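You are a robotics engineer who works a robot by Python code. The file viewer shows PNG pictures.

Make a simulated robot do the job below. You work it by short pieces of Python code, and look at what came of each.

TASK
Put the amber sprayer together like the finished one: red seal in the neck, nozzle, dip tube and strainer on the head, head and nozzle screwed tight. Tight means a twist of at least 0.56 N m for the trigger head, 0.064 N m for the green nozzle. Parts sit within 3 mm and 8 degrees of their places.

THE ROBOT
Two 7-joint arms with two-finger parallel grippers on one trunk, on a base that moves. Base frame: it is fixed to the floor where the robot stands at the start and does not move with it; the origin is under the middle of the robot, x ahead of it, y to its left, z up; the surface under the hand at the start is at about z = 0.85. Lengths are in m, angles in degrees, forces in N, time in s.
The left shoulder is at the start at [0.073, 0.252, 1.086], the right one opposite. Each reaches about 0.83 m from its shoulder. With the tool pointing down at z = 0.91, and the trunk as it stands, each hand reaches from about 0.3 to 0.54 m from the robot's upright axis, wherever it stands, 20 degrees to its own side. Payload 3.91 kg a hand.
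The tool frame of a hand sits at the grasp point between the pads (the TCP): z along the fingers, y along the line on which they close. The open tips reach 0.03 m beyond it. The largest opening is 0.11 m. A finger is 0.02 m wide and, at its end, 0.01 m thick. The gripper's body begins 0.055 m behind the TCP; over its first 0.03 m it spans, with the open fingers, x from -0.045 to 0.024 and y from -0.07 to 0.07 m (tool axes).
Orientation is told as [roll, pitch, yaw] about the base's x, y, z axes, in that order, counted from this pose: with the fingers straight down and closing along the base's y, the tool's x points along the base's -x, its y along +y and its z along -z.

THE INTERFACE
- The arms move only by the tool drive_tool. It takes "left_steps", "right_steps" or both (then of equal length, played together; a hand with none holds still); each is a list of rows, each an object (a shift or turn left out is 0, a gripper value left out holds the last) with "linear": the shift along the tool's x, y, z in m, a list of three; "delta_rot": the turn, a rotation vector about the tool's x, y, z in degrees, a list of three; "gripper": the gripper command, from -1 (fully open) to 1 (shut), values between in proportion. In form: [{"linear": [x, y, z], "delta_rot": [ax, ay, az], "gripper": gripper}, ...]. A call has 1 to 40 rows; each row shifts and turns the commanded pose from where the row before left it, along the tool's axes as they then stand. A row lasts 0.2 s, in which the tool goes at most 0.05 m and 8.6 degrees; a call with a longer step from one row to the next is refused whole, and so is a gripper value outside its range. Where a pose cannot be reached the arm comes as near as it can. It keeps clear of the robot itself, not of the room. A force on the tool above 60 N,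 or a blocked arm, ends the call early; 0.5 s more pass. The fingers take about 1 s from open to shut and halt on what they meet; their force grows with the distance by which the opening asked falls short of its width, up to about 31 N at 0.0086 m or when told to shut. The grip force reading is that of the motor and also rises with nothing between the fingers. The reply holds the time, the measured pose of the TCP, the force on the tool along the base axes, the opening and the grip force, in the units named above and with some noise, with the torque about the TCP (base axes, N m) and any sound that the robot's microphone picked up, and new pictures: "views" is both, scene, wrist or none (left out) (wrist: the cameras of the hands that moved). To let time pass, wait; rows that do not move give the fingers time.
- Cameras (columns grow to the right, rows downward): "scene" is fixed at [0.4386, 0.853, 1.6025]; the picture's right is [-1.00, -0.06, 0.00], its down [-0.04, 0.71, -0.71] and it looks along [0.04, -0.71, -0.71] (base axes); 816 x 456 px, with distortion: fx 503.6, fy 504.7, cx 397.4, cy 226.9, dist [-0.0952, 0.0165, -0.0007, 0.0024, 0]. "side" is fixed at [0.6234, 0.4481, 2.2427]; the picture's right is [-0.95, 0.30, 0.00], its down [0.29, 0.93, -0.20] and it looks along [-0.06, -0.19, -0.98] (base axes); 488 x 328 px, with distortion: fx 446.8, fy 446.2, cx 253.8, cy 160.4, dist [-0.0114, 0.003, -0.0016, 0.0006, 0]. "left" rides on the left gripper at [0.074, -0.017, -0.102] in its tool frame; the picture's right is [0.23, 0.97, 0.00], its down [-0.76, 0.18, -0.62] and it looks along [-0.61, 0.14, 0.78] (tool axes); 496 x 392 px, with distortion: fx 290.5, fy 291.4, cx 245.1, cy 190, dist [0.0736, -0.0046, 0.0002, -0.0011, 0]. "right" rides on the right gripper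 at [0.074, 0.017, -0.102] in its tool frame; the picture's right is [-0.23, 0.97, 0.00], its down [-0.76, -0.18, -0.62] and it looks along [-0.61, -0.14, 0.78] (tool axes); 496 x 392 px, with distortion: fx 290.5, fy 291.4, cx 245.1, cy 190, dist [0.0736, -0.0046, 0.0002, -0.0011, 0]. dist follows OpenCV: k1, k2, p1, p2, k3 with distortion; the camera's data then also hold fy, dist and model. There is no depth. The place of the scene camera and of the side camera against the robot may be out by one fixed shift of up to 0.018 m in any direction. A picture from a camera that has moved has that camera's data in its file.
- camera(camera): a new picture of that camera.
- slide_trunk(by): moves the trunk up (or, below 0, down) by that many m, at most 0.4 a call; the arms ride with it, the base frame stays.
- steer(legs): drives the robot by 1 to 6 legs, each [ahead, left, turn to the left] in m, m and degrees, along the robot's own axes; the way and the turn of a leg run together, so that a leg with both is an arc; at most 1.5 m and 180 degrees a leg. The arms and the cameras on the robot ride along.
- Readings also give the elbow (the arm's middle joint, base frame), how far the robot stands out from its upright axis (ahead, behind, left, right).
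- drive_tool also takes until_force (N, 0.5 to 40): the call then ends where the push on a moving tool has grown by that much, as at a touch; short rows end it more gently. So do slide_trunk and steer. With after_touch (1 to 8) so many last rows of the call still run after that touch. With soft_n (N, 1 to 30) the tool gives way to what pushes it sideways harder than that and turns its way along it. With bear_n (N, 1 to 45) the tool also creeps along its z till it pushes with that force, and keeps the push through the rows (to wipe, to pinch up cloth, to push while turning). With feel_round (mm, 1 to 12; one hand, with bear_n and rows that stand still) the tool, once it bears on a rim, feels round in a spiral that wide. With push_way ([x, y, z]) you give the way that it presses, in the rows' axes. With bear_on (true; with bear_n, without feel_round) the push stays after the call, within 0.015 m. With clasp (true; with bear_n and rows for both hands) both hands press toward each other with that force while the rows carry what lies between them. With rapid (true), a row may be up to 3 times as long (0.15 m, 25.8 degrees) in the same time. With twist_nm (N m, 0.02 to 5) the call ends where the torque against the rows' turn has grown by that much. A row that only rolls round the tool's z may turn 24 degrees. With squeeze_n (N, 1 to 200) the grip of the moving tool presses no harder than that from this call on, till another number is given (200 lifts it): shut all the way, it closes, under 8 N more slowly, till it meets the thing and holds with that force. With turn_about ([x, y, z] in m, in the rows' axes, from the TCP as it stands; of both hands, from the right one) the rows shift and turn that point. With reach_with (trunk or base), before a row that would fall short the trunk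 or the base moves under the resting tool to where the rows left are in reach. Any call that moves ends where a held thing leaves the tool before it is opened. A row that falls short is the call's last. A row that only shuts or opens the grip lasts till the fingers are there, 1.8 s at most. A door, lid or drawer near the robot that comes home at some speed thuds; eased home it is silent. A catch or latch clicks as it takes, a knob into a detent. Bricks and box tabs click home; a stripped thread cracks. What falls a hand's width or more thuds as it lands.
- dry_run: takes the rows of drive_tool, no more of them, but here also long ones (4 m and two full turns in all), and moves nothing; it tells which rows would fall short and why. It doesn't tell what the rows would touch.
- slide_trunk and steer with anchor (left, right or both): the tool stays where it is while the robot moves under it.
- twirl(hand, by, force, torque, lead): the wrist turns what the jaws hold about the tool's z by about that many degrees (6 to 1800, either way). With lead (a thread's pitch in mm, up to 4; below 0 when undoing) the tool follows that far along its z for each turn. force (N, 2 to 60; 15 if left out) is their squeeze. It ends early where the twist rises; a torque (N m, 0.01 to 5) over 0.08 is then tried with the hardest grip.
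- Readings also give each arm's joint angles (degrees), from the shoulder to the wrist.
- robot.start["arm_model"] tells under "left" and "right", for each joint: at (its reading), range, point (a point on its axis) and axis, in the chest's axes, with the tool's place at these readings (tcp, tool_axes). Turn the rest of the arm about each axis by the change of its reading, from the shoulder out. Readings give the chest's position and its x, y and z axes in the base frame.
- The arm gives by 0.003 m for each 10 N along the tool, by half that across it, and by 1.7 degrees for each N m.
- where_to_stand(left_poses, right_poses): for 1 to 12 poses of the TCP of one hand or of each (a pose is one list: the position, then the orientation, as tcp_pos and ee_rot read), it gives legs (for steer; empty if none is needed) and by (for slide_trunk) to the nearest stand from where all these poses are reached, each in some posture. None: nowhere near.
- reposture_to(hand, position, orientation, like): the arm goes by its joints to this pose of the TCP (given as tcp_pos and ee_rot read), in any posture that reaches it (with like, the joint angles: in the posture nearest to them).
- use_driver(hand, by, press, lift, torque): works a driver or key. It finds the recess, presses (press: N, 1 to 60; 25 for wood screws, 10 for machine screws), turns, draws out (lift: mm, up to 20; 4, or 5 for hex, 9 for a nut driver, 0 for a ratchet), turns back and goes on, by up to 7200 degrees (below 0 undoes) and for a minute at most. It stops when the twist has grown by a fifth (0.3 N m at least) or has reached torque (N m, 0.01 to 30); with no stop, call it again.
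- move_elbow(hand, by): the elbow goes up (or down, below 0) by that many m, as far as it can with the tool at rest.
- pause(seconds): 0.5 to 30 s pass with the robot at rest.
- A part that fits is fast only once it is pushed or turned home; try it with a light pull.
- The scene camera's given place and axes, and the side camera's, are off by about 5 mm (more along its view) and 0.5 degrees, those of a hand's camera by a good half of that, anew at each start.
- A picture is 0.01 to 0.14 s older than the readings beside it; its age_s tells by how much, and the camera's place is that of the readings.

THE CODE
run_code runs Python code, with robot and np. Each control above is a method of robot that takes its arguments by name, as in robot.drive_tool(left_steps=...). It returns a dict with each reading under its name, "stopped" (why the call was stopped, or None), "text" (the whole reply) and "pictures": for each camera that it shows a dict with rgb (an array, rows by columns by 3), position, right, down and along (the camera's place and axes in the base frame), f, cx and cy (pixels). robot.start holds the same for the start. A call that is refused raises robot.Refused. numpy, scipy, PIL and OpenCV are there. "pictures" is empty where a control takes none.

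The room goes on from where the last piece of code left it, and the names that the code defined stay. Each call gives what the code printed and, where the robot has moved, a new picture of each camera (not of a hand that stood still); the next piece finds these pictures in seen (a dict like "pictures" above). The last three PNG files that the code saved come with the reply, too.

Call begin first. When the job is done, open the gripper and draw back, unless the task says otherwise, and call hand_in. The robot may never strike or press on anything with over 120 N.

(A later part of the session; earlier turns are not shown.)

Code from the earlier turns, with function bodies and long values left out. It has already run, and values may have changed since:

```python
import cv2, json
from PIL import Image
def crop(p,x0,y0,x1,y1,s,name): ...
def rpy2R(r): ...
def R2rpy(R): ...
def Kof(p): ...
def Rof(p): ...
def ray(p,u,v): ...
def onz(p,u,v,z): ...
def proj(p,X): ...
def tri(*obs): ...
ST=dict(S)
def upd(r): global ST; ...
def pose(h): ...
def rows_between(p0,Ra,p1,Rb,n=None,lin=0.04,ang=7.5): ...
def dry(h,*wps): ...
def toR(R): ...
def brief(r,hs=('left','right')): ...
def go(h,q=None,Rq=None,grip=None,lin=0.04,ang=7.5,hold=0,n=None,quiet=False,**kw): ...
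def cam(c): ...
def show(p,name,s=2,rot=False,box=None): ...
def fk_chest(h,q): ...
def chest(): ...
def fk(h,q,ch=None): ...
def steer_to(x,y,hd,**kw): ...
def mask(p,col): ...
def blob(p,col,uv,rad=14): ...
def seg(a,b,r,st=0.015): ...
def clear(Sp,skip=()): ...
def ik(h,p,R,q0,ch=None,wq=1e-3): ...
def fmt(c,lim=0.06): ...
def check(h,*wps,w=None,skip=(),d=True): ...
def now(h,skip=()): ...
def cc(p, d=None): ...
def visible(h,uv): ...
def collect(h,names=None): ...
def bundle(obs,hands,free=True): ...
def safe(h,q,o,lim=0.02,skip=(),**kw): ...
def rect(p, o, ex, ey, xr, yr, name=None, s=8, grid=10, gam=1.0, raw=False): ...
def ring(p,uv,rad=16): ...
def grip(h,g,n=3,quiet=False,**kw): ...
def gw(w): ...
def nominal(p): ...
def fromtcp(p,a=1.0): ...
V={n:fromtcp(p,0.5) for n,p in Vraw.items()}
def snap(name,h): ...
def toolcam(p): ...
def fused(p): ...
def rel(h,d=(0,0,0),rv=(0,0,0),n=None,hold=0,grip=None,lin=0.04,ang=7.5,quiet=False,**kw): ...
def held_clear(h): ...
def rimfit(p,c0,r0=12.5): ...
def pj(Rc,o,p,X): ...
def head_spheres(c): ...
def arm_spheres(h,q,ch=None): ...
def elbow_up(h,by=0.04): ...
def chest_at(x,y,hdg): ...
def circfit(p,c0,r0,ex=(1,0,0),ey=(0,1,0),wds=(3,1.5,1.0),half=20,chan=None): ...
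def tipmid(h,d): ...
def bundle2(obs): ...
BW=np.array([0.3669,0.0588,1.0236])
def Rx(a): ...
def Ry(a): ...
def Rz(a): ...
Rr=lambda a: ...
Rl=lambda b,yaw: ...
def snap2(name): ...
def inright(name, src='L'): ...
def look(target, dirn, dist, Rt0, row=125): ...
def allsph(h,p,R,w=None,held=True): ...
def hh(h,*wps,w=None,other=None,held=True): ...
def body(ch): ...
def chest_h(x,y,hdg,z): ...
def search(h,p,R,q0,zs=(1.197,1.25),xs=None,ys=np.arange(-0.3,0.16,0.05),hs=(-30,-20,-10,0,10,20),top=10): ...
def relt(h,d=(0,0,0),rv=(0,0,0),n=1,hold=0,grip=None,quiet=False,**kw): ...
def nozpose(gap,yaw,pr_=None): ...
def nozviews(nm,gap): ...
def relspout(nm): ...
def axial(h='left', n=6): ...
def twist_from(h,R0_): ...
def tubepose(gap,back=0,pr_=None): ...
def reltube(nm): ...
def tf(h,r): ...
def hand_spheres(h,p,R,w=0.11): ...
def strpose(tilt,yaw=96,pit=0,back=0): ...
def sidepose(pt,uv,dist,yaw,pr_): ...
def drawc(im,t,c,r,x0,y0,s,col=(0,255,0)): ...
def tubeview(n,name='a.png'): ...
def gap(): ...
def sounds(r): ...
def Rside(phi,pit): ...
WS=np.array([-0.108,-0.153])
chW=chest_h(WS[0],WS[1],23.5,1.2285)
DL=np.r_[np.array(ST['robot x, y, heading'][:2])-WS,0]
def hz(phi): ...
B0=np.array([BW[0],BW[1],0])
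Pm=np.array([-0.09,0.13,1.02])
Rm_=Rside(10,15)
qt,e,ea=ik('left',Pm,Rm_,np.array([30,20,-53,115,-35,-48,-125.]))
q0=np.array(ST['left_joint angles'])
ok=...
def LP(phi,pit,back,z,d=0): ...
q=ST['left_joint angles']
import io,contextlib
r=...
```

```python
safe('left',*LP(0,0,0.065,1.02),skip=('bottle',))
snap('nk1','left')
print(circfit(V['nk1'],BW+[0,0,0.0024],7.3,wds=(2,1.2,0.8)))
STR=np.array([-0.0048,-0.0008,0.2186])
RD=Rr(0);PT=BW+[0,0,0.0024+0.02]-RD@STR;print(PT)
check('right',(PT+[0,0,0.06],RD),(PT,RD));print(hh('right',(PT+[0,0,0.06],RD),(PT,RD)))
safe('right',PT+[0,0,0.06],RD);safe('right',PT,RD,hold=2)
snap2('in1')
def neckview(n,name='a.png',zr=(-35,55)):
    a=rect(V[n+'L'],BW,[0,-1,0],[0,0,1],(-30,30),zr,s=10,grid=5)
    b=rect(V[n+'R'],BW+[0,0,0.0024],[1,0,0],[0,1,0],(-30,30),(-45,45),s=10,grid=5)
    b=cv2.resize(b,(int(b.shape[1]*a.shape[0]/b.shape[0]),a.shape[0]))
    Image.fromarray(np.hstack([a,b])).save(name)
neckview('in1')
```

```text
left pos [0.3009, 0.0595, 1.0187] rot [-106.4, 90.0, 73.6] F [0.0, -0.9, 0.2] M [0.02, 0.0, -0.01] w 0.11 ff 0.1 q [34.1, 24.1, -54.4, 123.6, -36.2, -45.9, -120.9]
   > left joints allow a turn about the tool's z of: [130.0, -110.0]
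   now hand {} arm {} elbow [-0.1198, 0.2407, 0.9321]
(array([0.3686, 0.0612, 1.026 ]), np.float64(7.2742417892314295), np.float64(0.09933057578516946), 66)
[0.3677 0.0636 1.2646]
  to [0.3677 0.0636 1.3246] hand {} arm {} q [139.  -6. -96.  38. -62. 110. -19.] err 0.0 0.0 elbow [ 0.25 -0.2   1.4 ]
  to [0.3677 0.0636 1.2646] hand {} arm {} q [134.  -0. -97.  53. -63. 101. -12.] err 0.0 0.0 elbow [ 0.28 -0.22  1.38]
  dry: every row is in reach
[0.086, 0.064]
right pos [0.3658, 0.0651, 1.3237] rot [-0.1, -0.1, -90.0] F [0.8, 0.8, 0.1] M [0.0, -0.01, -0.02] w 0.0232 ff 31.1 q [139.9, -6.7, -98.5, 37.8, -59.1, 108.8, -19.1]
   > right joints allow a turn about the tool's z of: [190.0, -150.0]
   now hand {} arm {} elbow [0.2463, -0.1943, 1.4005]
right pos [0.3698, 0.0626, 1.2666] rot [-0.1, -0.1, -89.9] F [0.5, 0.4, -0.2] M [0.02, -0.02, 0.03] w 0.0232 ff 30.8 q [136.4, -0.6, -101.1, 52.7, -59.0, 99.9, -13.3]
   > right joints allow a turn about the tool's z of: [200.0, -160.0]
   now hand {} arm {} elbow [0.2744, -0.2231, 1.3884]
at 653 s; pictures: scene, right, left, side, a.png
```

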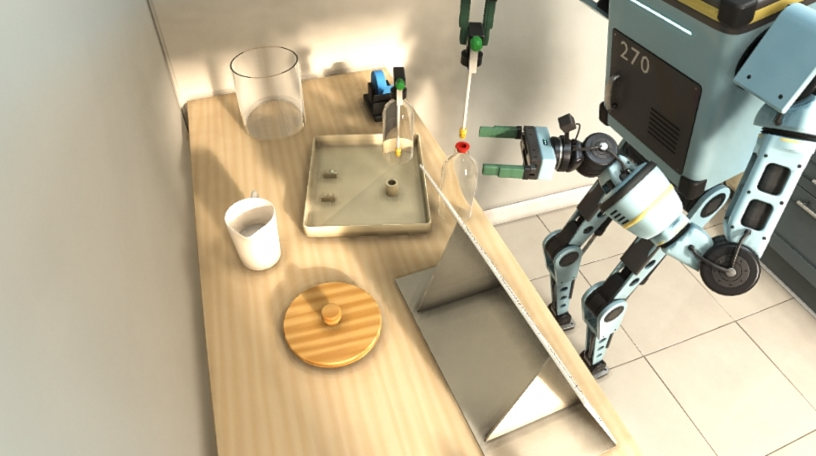

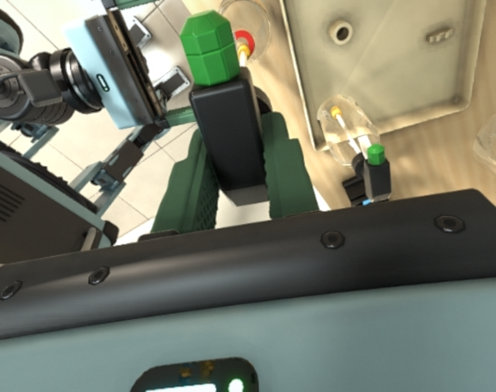

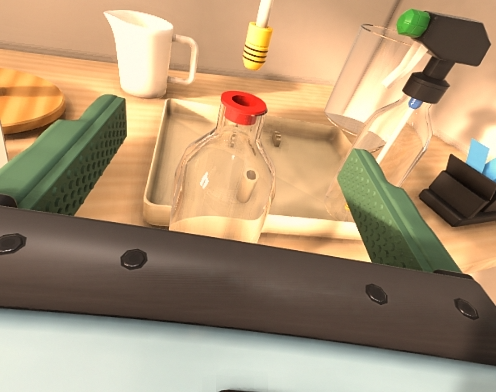

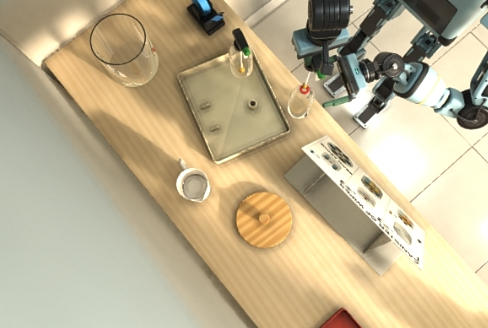

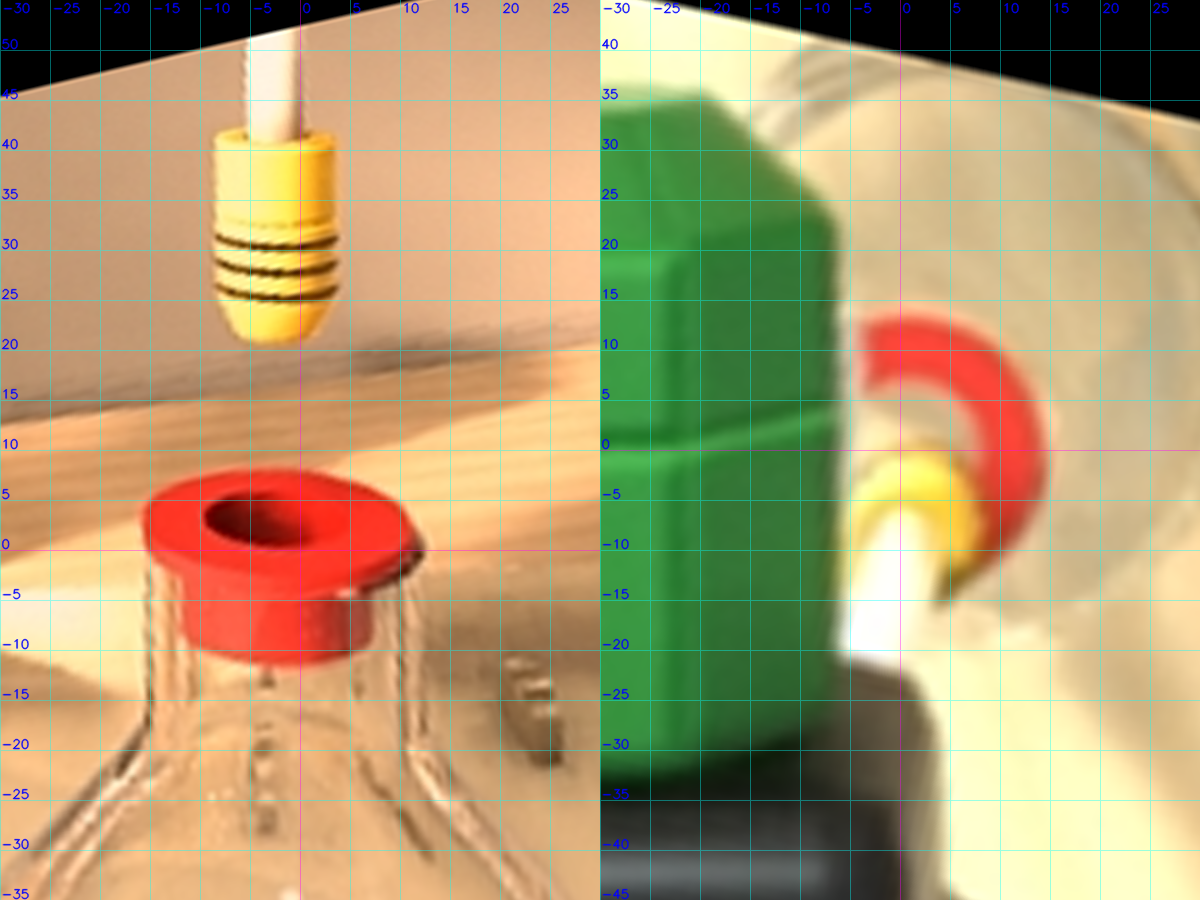

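```python
def relw(h,d,n=1,hold=0,**kw): return relt(h,(pose(h)[1].T@np.array(d,float)).tolist(),n=n,hold=hold,**kw)
relw('right',[-0.0016,-0.0002,-0.016],n=4,hold=2)
snap2('in2');neckview('in2')
print(fused(V['in2R'])[0],fused(V['in2R'])[0]+fused(V['in2R'])[1]@STR)
```

```text
right pos [0.3675, 0.0621, 1.2512] rot [-0.1, -0.1, -89.9] F [0.0, 0.1, -0.4] M [-0.03, 0.04, 0.0] w 0.0232 ff 31.1 q [135.5, 0.4, -101.4, 55.7, -59.5, 98.1, -11.8]
   > right joints allow a turn about the tool's z of: [200.0, -160.0]
[0.3681 0.063  1.2512] [0.367  0.058  1.0326]
at 654 s; pictures: scene, right, left, side, a.png
```

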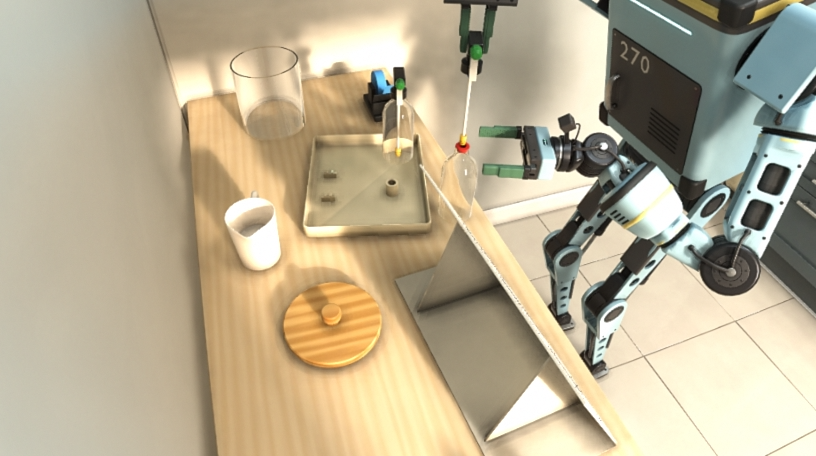

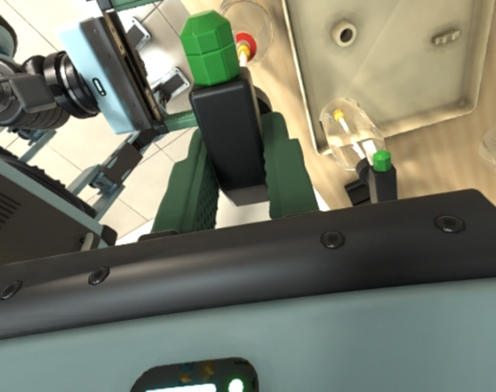

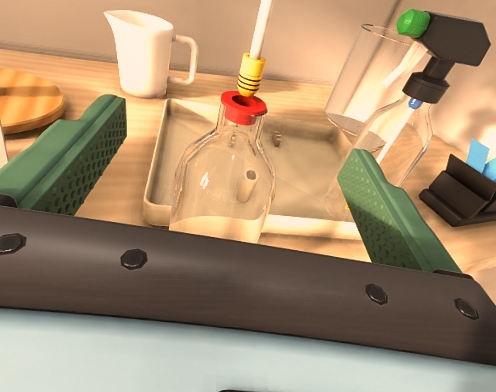

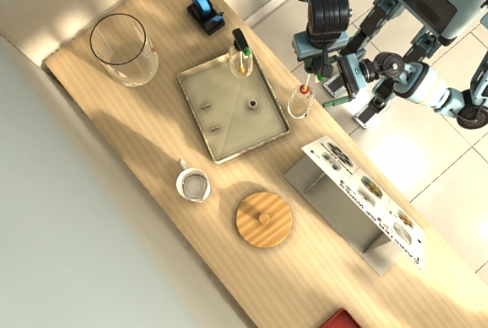

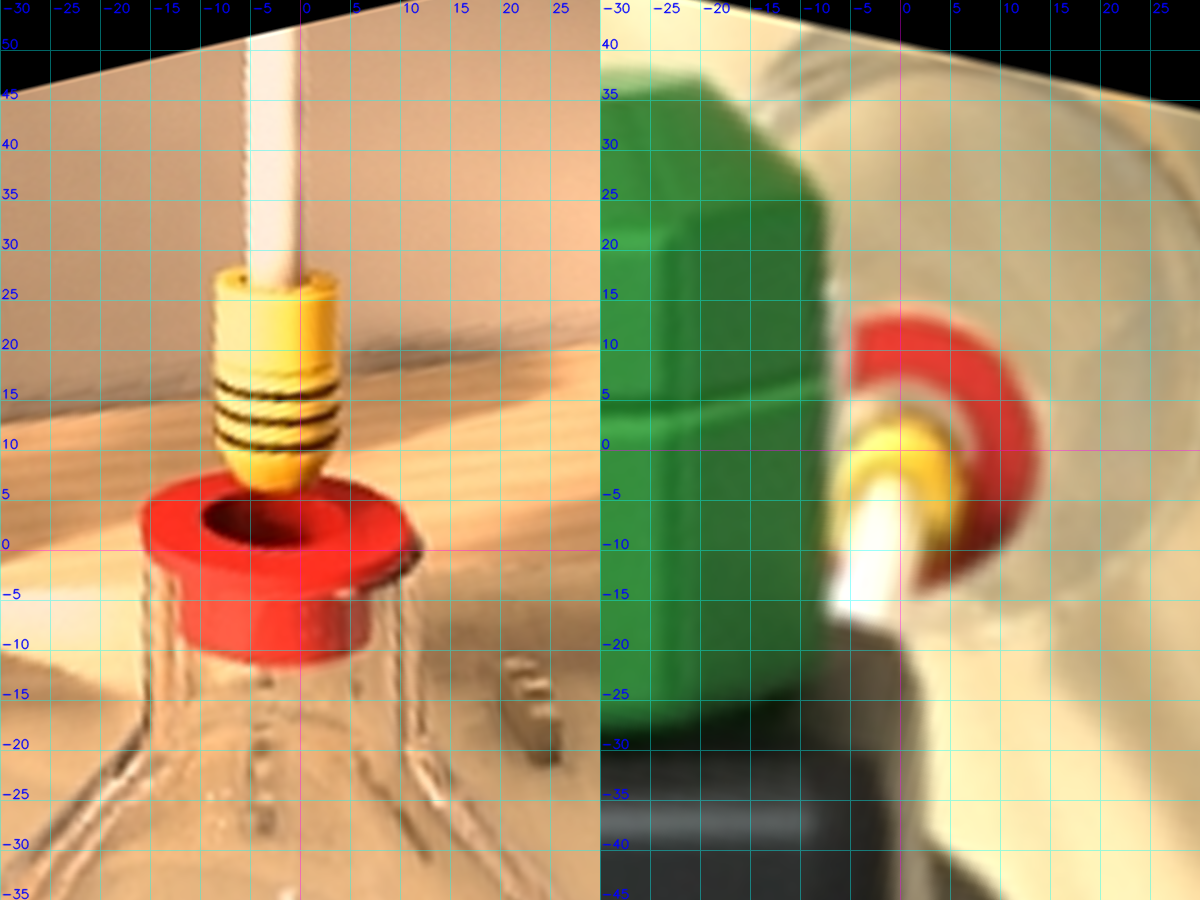

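```python
r=relw('right',[-0.0002,0.0002,-0.014],n=7,until_force=1.5);print(r['stopped'])
snap2('in3');neckview('in3')
if not r['stopped']:
    r=relw('right',[0,0,-0.025],n=10,until_force=1.5);print(r['stopped'])
    snap2('in4');neckview('in4','b.png',zr=(-50,40))
```

```text
right pos [0.3671, 0.0633, 1.2357] rot [-0.1, -0.2, -90.0] F [-0.4, 0.4, -0.6] M [0.01, 0.01, -0.01] w 0.0232 ff 31.4 q [134.4, 1.2, -101.7, 58.1, -60.1, 96.4, -10.7]
   > right joints allow a turn about the tool's z of: [200.0, -160.0]
None
right pos [0.3678, 0.0617, 1.2113] rot [-0.1, -0.1, -90.0] F [0.1, 0.4, -1.0] M [-0.02, 0.01, 0.0] w 0.0232 ff 30.7 q [132.7, 2.5, -102.4, 61.7, -61.3, 93.6, -9.2]
   > right joints allow a turn about the tool's z of: [200.0, -160.0]
None
at 658 s; pictures: scene, right, left, side, a.png, b.png
```

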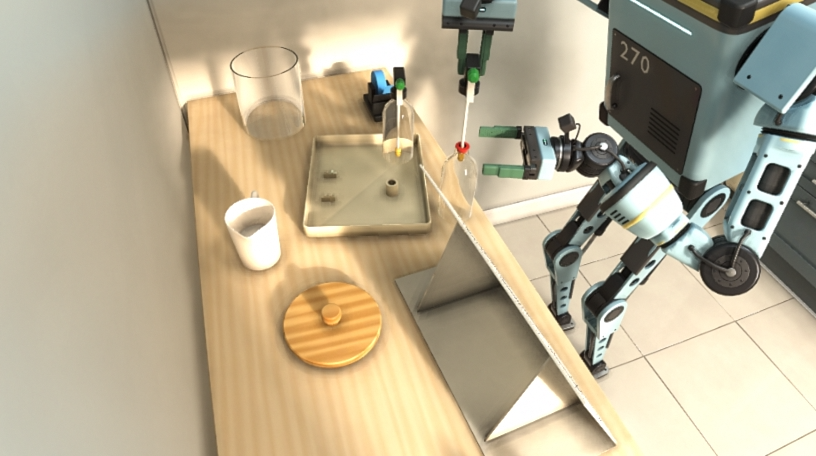

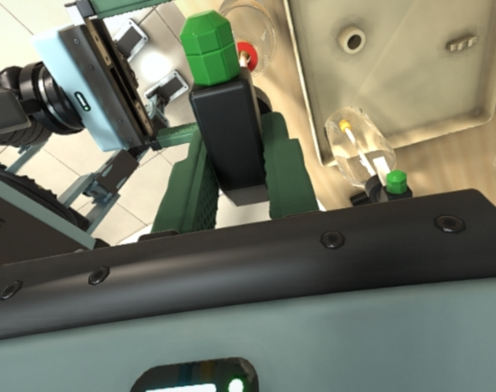

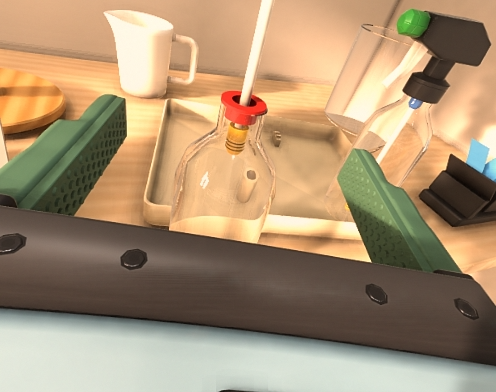

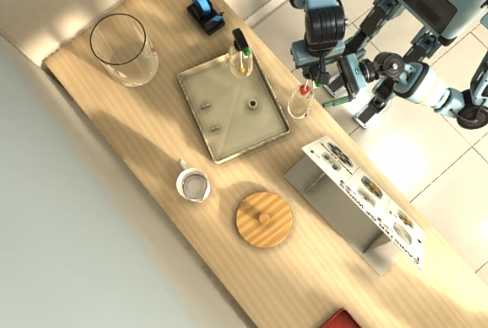

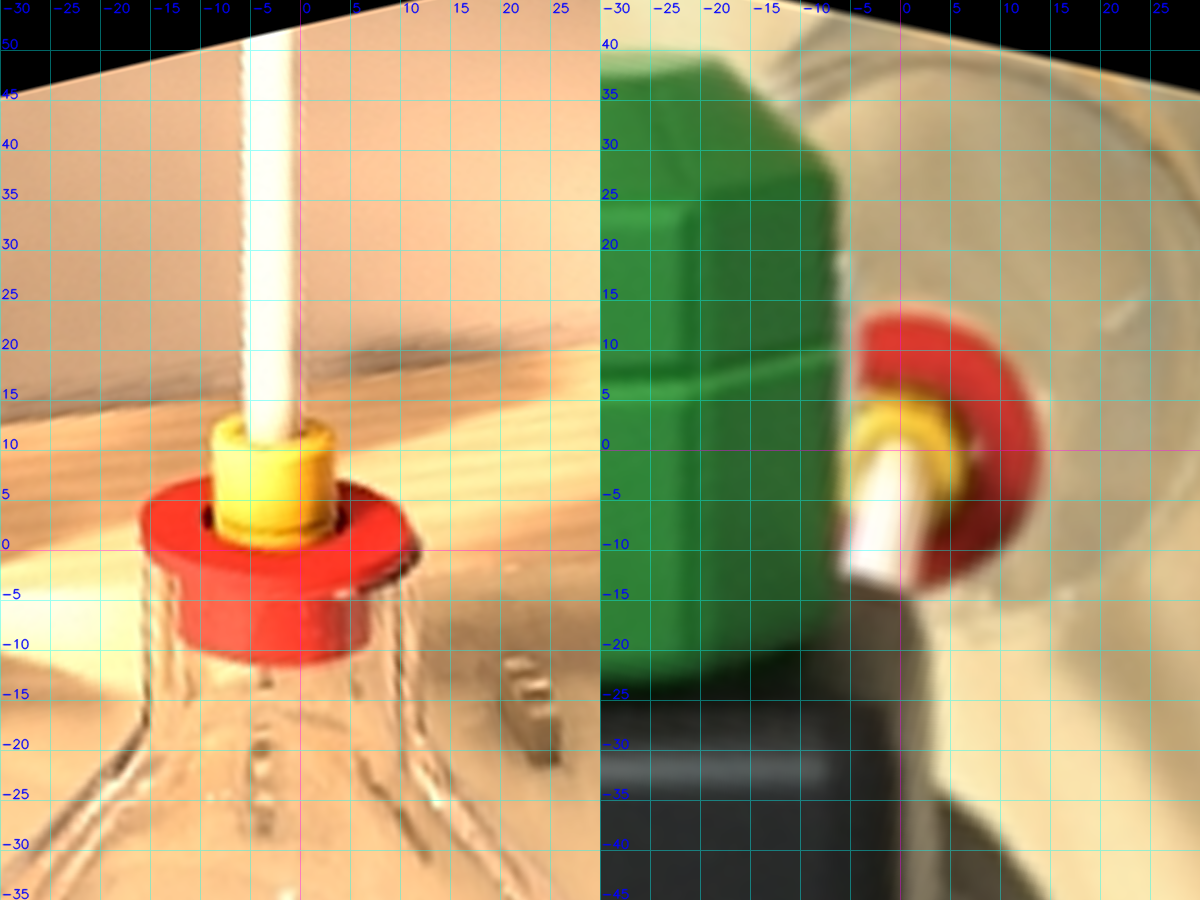

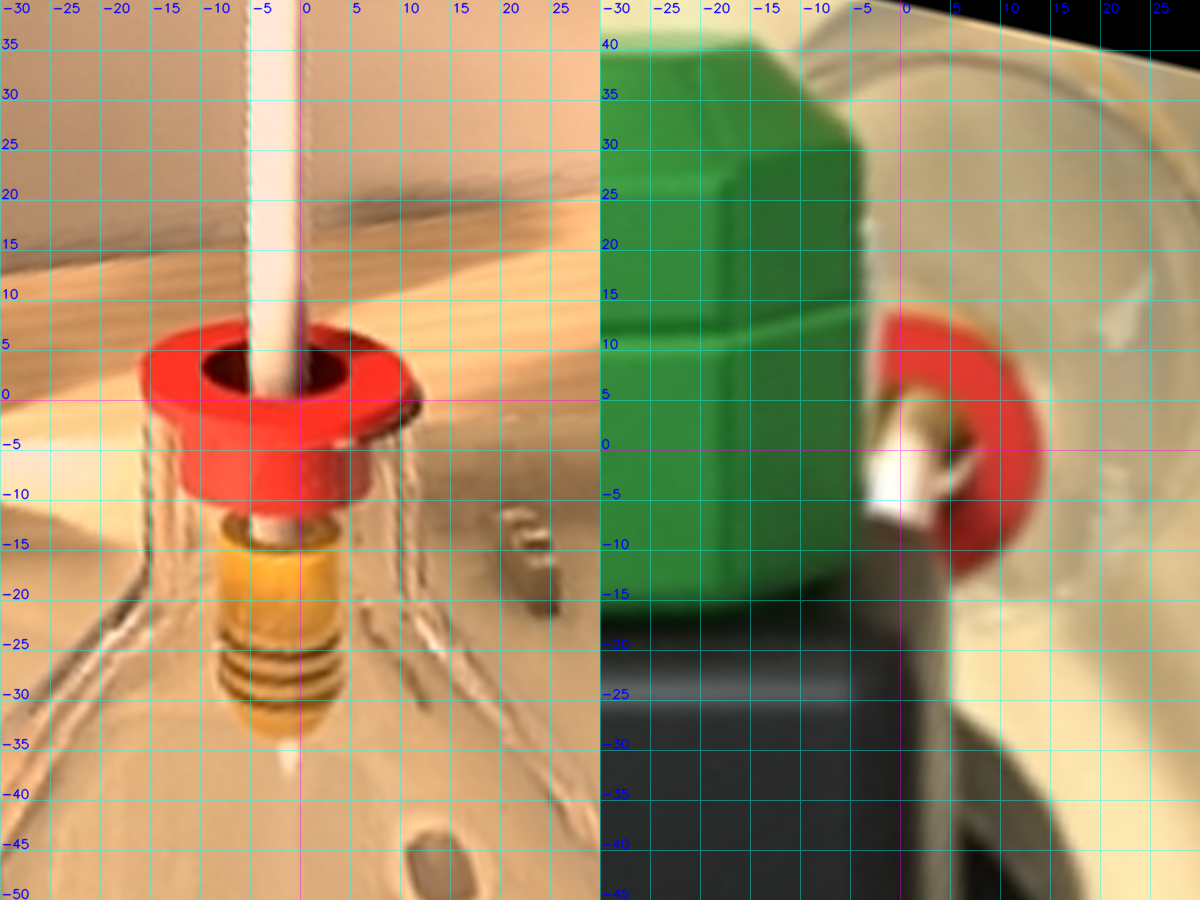

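```python
print(hh('right',([0.368,0.0625,1.112],RD)))
r=relw('right',[0,0,-0.05],n=10,until_force=1.5);print(r['stopped'])
snap2('in5');neckview('in5')
if not r['stopped']:
    r=relw('right',[0,0,-0.049],n=10,until_force=1.5);print(r['stopped'])
    snap2('in6');neckview('in6','b.png')
```

```text
[0.041]
right pos [0.3667, 0.0631, 1.1619] rot [-0.1, -0.1, -90.0] F [-0.5, -0.3, -0.2] M [-0.01, 0.01, 0.02] w 0.0232 ff 30.4 q [129.0, 3.9, -104.1, 66.8, -64.0, 88.4, -6.6]
   > right joints allow a turn about the tool's z of: [190.0, -170.0]
None
right pos [0.367, 0.0626, 1.112] rot [-0.1, -0.1, -90.0] F [-0.6, -0.1, 0.3] M [0.01, -0.01, -0.01] w 0.0232 ff 31.0 q [125.0, 4.7, -106.1, 70.2, -67.1, 83.7, -4.8]
   > right joints allow a turn about the tool's z of: [190.0, -170.0]
None
at 663 s; pictures: scene, right, side, a.png, b.png
```

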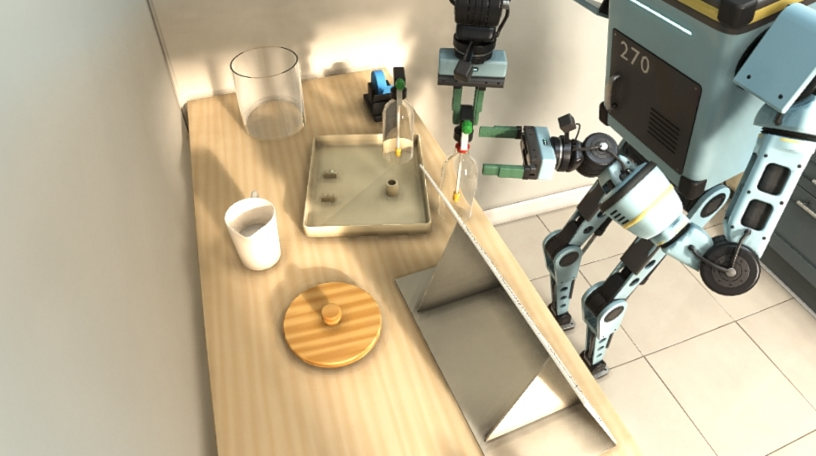

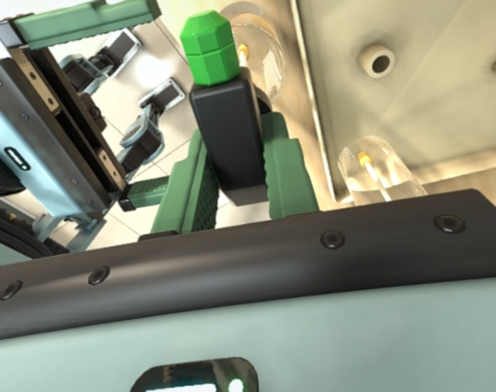

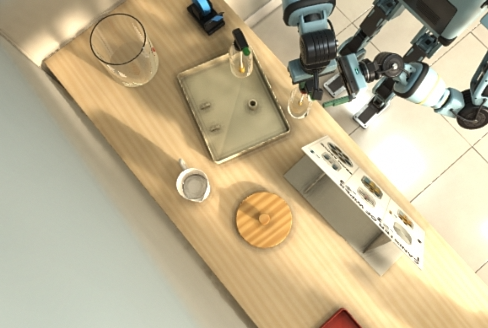

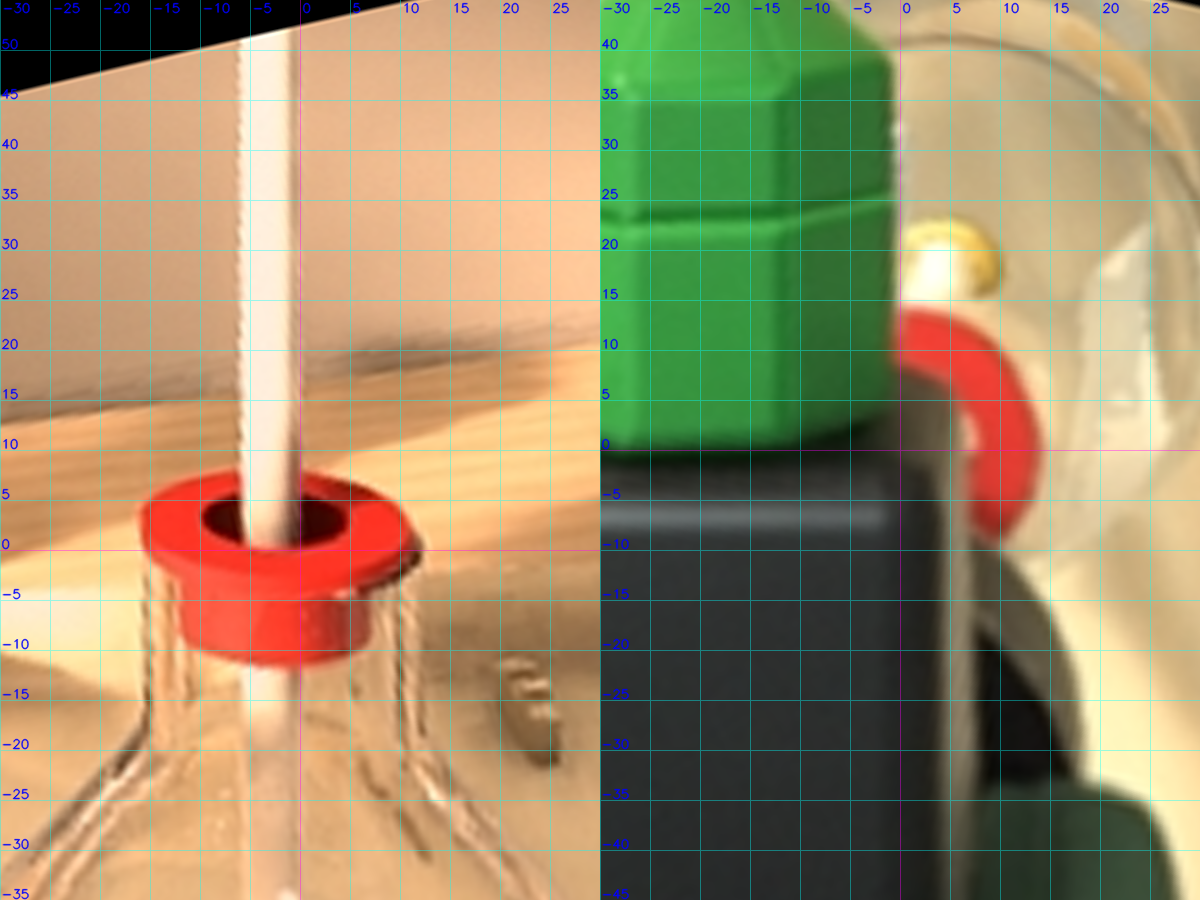

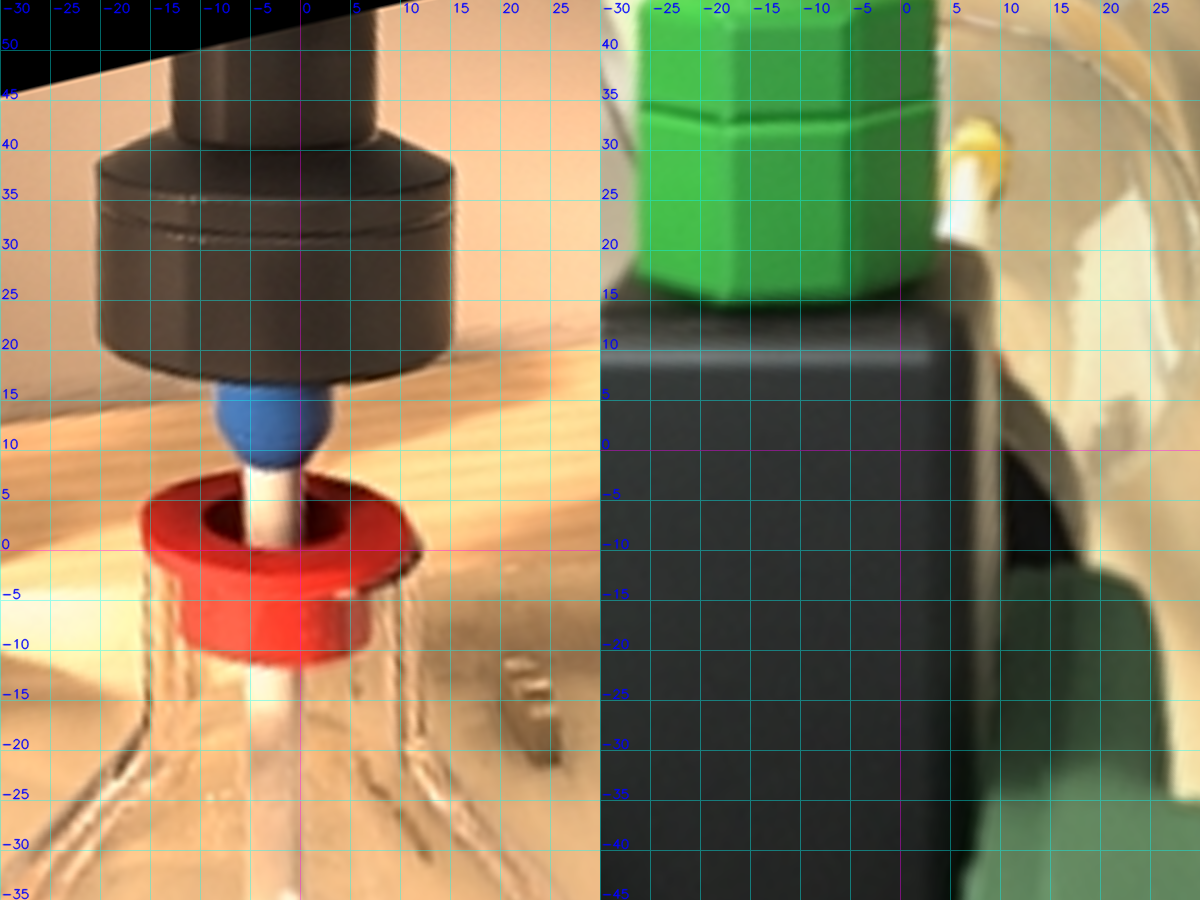

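```python
AX=[-0.0037,0,0.0]
def collar_y(n):
    im=rect(V[n+'L'],BW,[0,-1,0],[0,0,1],(-30,30),(-20,45),s=10,grid=0).astype(float)
    return im
r=relt('right',rv=[0,0,-90],n=9,hold=2,turn_about=AX);snap2('in7')
r=relt('right',rv=[0,0,-60],n=6,hold=2,turn_about=AX);snap2('in8')
ims=[rect(V[n+'L'],BW,[0,-1,0],[0,0,1],(-25,25),(-25,50),s=10,grid=5) for n in('in6','in7','in8')]
Image.fromarray(np.hstack(ims)).save('a.png')
for n in('in6','in7','in8'):
    p,R=fused(V[n+'R']);print(n,(p+R@np.array([-0.0037,0,0.0665])).round(4),R[:,2].round(4))
```

```text
right pos [0.3623, 0.0588, 1.1133] rot [0.2, 0.0, 0.0] F [-0.6, -0.8, -0.6] M [0.03, 0.04, 0.0] w 0.0232 ff 31.0 q [120.7, 6.6, -99.0, 72.2, -73.6, 87.7, -92.2]
   > right joints allow a turn about the tool's z of: [280.0, -80.0]
right pos [0.3672, 0.0549, 1.1116] rot [0.1, -0.3, 60.2] F [-0.2, -0.1, -0.4] M [-0.02, 0.02, 0.0] w 0.0232 ff 31.1 q [117.5, 7.6, -94.1, 72.6, -78.1, 90.9, -151.7]
   > right joints allow a turn about the tool's z of: [340.0, -20.0]
in6 [0.3679 0.0588 1.0459] [-0.0011 -0.0018 -1.    ]
in7 [0.3661 0.0594 1.0464] [-0.0004  0.0035 -1.    ]
in8 [0.3685 0.0577 1.0455] [ 0.0011  0.0047 -1.    ]
at 668 s; pictures: scene, right, left, side, a.png
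```

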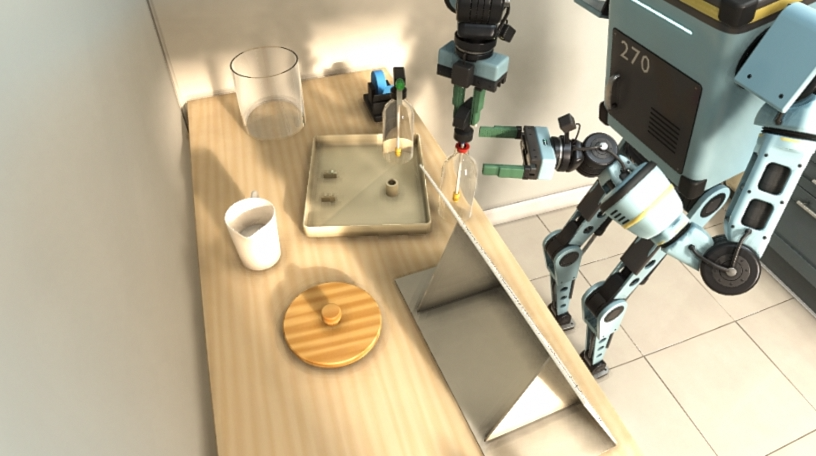

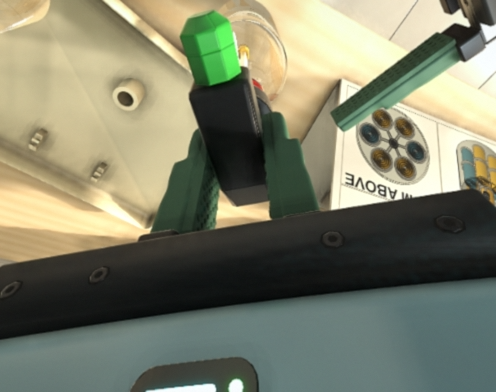

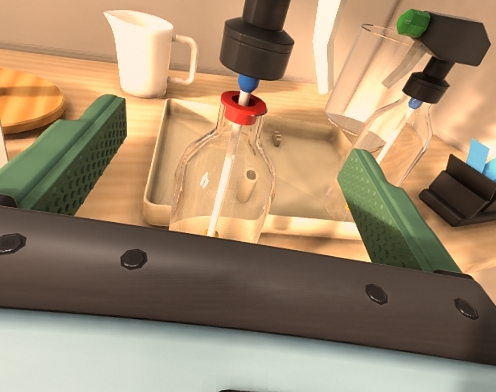

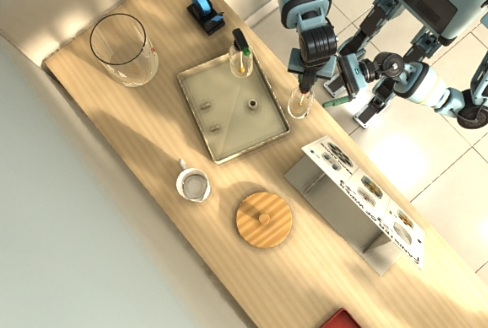

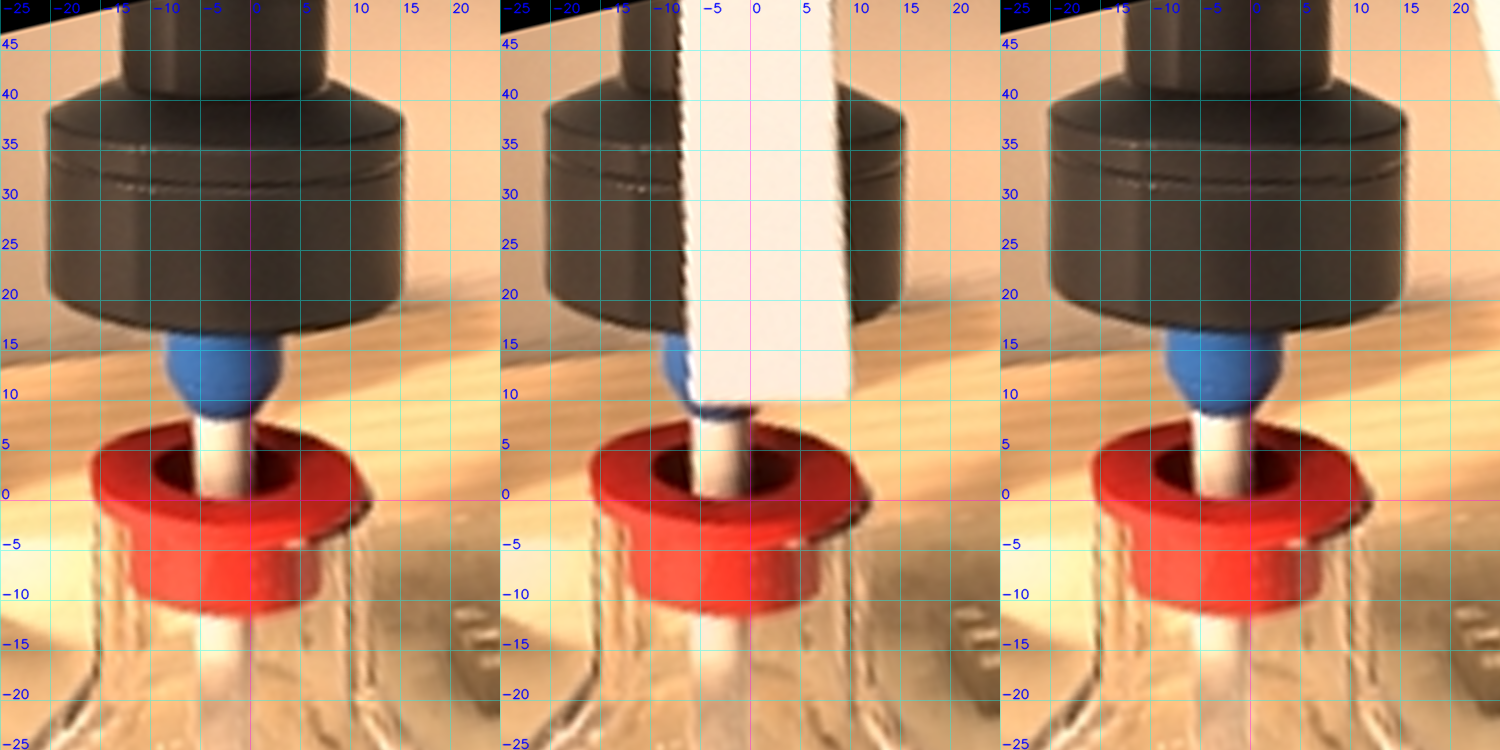

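```python
def avgpose(h,pt,n=6):
    Ps=[];Zs=[]
    for i in range(n):
        upd(robot.pause(seconds=0.5));p,R=pose(h);Ps.append(p+R@np.array(pt));Zs.append(R[:,2])
    return np.mean(Ps,0),np.mean(Zs,0),np.std(Ps,0)
c,zax,sd=avgpose('right',[-0.0037,0,0.0665],8);print(c,zax,sd)
e=np.array([0.3672,0.0585])-c[:2];print(e)
r=relw('right',[np.clip(e[0],-0.001,0.001),0,-0.016],n=8,until_force=1.5);print(r['stopped'])
snap2('in9')
if not r['stopped']:
    r=relw('right',[0,0,-0.012],n=12,until_force=2.0);print(r['stopped'],sounds(r))
    snap2('in10');axial('right',2)
    ims=[rect(V[n+'L'],BW,[0,-1,0],[0,0,1],(-30,30),(-40,40),s=10,grid=5) for n in('in9','in10')]
    Image.fromarray(np.hstack(ims)).save('a.png')
```

```text
[0.3692 0.0585 1.0449] [ 0.0026  0.0045 -1.    ] [0. 0. 0.]
[-0.002 -0.   ]
right pos [0.3645, 0.0557, 1.096] rot [0.0, -0.3, 59.9] F [-0.4, -0.1, -0.1] M [0.0, 0.0, -0.01] w 0.0232 ff 30.7 q [117.5, 7.9, -96.2, 74.0, -77.8, 88.5, -150.9]
   > right joints allow a turn about the tool's z of: [340.0, -20.0]
None
right pos [0.3646, 0.0552, 1.0848] rot [0.0, -0.2, 59.9] F [-0.2, 0.2, -0.1] M [-0.05, 0.04, 0.01] w 0.0232 ff 31.0 q [116.6, 8.0, -96.6, 74.2, -78.5, 87.8, -150.9]
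STOPPED stopped in row 12 (right hand): the force on the tool changed by as much as was asked; the commanded pose now lies on the row's line, as far along as the tool got
   > right joints allow a turn about the tool's z of: [340.0, -20.0]
   > stopped in row 12 (right hand): the force on the tool changed by as much as was asked; the commanded pose now lies on the row's line, as far along as the tool got
stopped in row 12 (right hand): the force on the tool changed by as much as was asked; the commanded pose now lies on the row's line, as far along as the tool got ["stopped in row 12 (right hand): the force on the tool changed by as much as was asked; the commanded pose now lies on the row's line, as far along as the tool got"]
   tool torque [0.003 0.015 0.01 ] +- 0.021 force [-0.55 -0.25  0.01] other hand [ 0.014  0.004 -0.005]
at 678 s; pictures: scene, right, side, a.png
```

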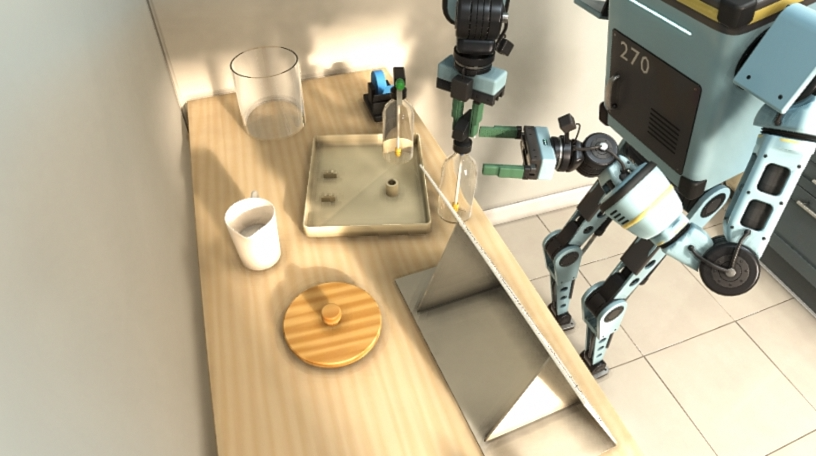

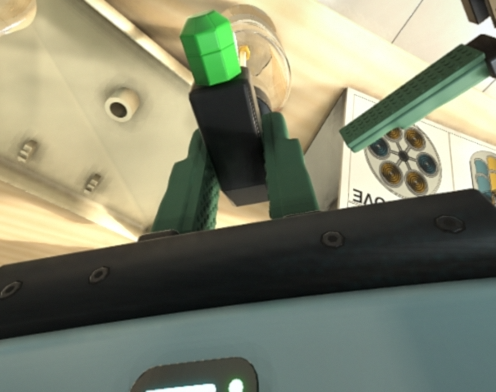

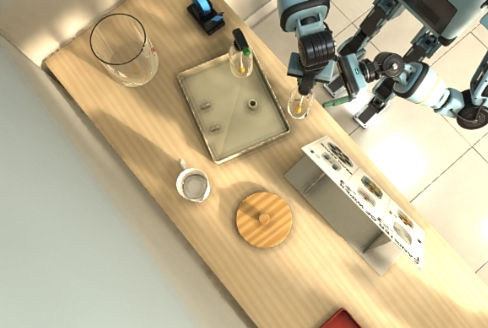

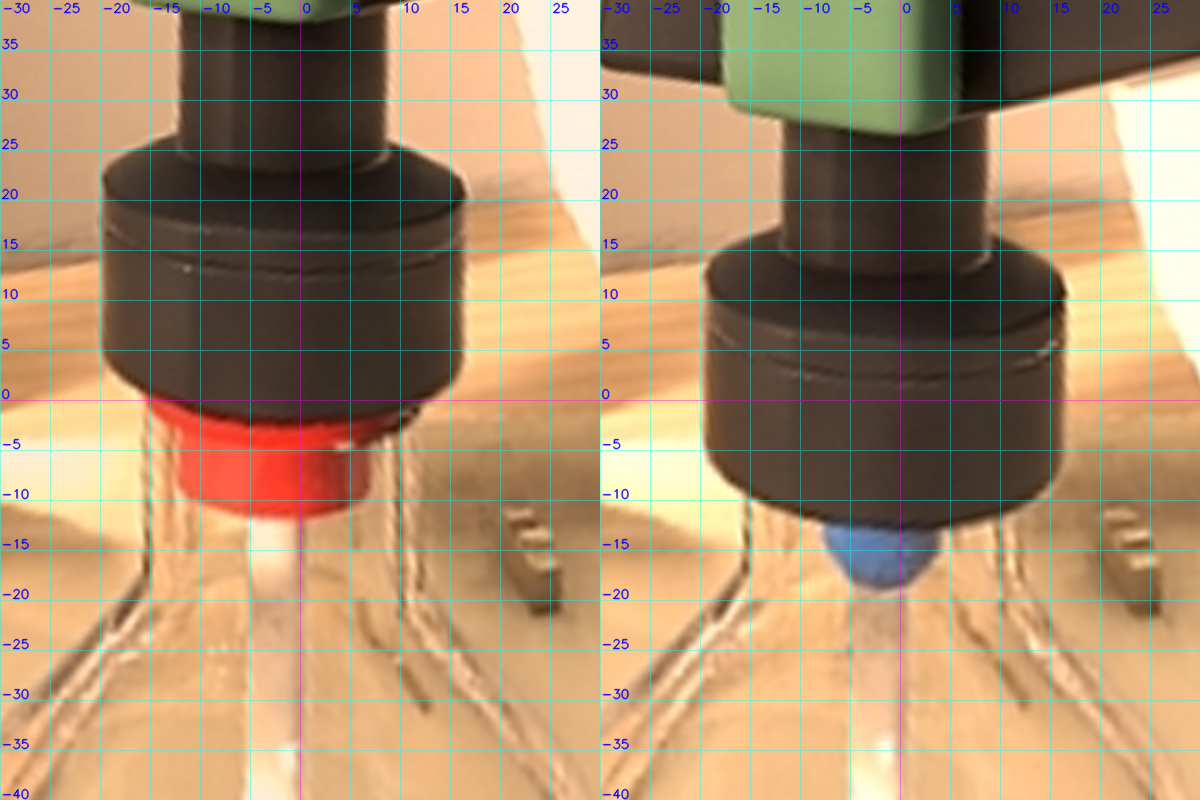

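```python
B0=np.array([0.3686,0.0612,0])
w1=LP(3,5,0.085,0.98);w2=LP(5,10,0.075,0.935);w3=LP(5,10,0.04,0.932)
check('left',w1,w2,w3,LP(5,10,0.008,0.93));print(hh('left',w1,w2,w3,LP(5,10,0.008,0.93)))
safe('left',*w1,skip=('bottle',));safe('left',*w2,skip=('bottle',));safe('left',*w3,skip=('bottle',),hold=2)
snap('hd1','left')
t=toolcam(V['hd1']);Image.fromarray(V['hd1']['rgb']).resize((992,784),Image.BICUBIC).save('a.png')
```

```text
to [0.2837 0.0568 0.98  ] hand {'bottle': 0.039} arm {} q [  30.   24.  -55.  123.  -39.  -49. -121.] err 0.0 0.0 elbow [-0.14  0.23  0.92]
  to [0.2939 0.0547 0.935 ] hand {'bottle': 0.033} arm {} q [  29.   21.  -56.  117.  -39.  -50. -120.] err 0.0 0.0 elbow [-0.14  0.22  0.92]
  to [0.3288 0.0577 0.932 ] hand {'bottle': 0.018, 'table': 0.056, 'card': 0.057} arm {} q [  33.   18.  -55.  110.  -37.  -47. -119.] err 0.0 0.0 elbow [-0.11  0.21  0.92]
  to [0.3606 0.0605 0.93  ] hand {'bottle': 0.015, 'table': 0.046, 'card': 0.05} arm {} q [  37.   16.  -55.  104.  -35.  -45. -119.] err 0.0 0.0 elbow [-0.09  0.21  0.92]
  dry: every row is in reach
[0.017, 0.045, 0.048, 0.046]
left pos [0.2827, 0.056, 0.9802] rot [1.8, 85.1, -175.1] F [-0.4, 0.5, 0.0] M [-0.02, -0.01, 0.0] w 0.11 ff 0.0 q [29.5, 23.8, -55.5, 123.4, -39.2, -49.4, -120.5]
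   > left joints allow a turn about the tool's z of: [130.0, -100.0]
   now hand {} arm {} elbow [-0.1438, 0.2294, 0.922]
left pos [0.2949, 0.0554, 0.9354] rot [-1.9, 80.0, -177.0] F [-0.9, -0.4, -0.2] M [-0.01, 0.02, 0.0] w 0.11 ff 0.1 q [29.4, 21.5, -56.2, 116.7, -38.7, -49.9, -119.8]
   > left joints allow a turn about the tool's z of: [130.0, -90.0]
   now hand {} arm {} elbow [-0.1364, 0.2176, 0.9178]
left pos [0.3299, 0.0574, 0.9312] rot [0.9, 79.9, -174.2] F [0.5, -0.5, 0.0] M [0.05, -0.01, 0.03] w 0.11 ff 0.1 q [33.1, 18.6, -55.6, 110.4, -36.9, -47.6, -119.0]
   > left joints allow a turn about the tool's z of: [130.0, -90.0]
   now hand {'table': 0.055, 'card': 0.057} arm {} elbow [-0.1084, 0.2158, 0.9203]
at 680 s; pictures: scene, left, side, a.png
```

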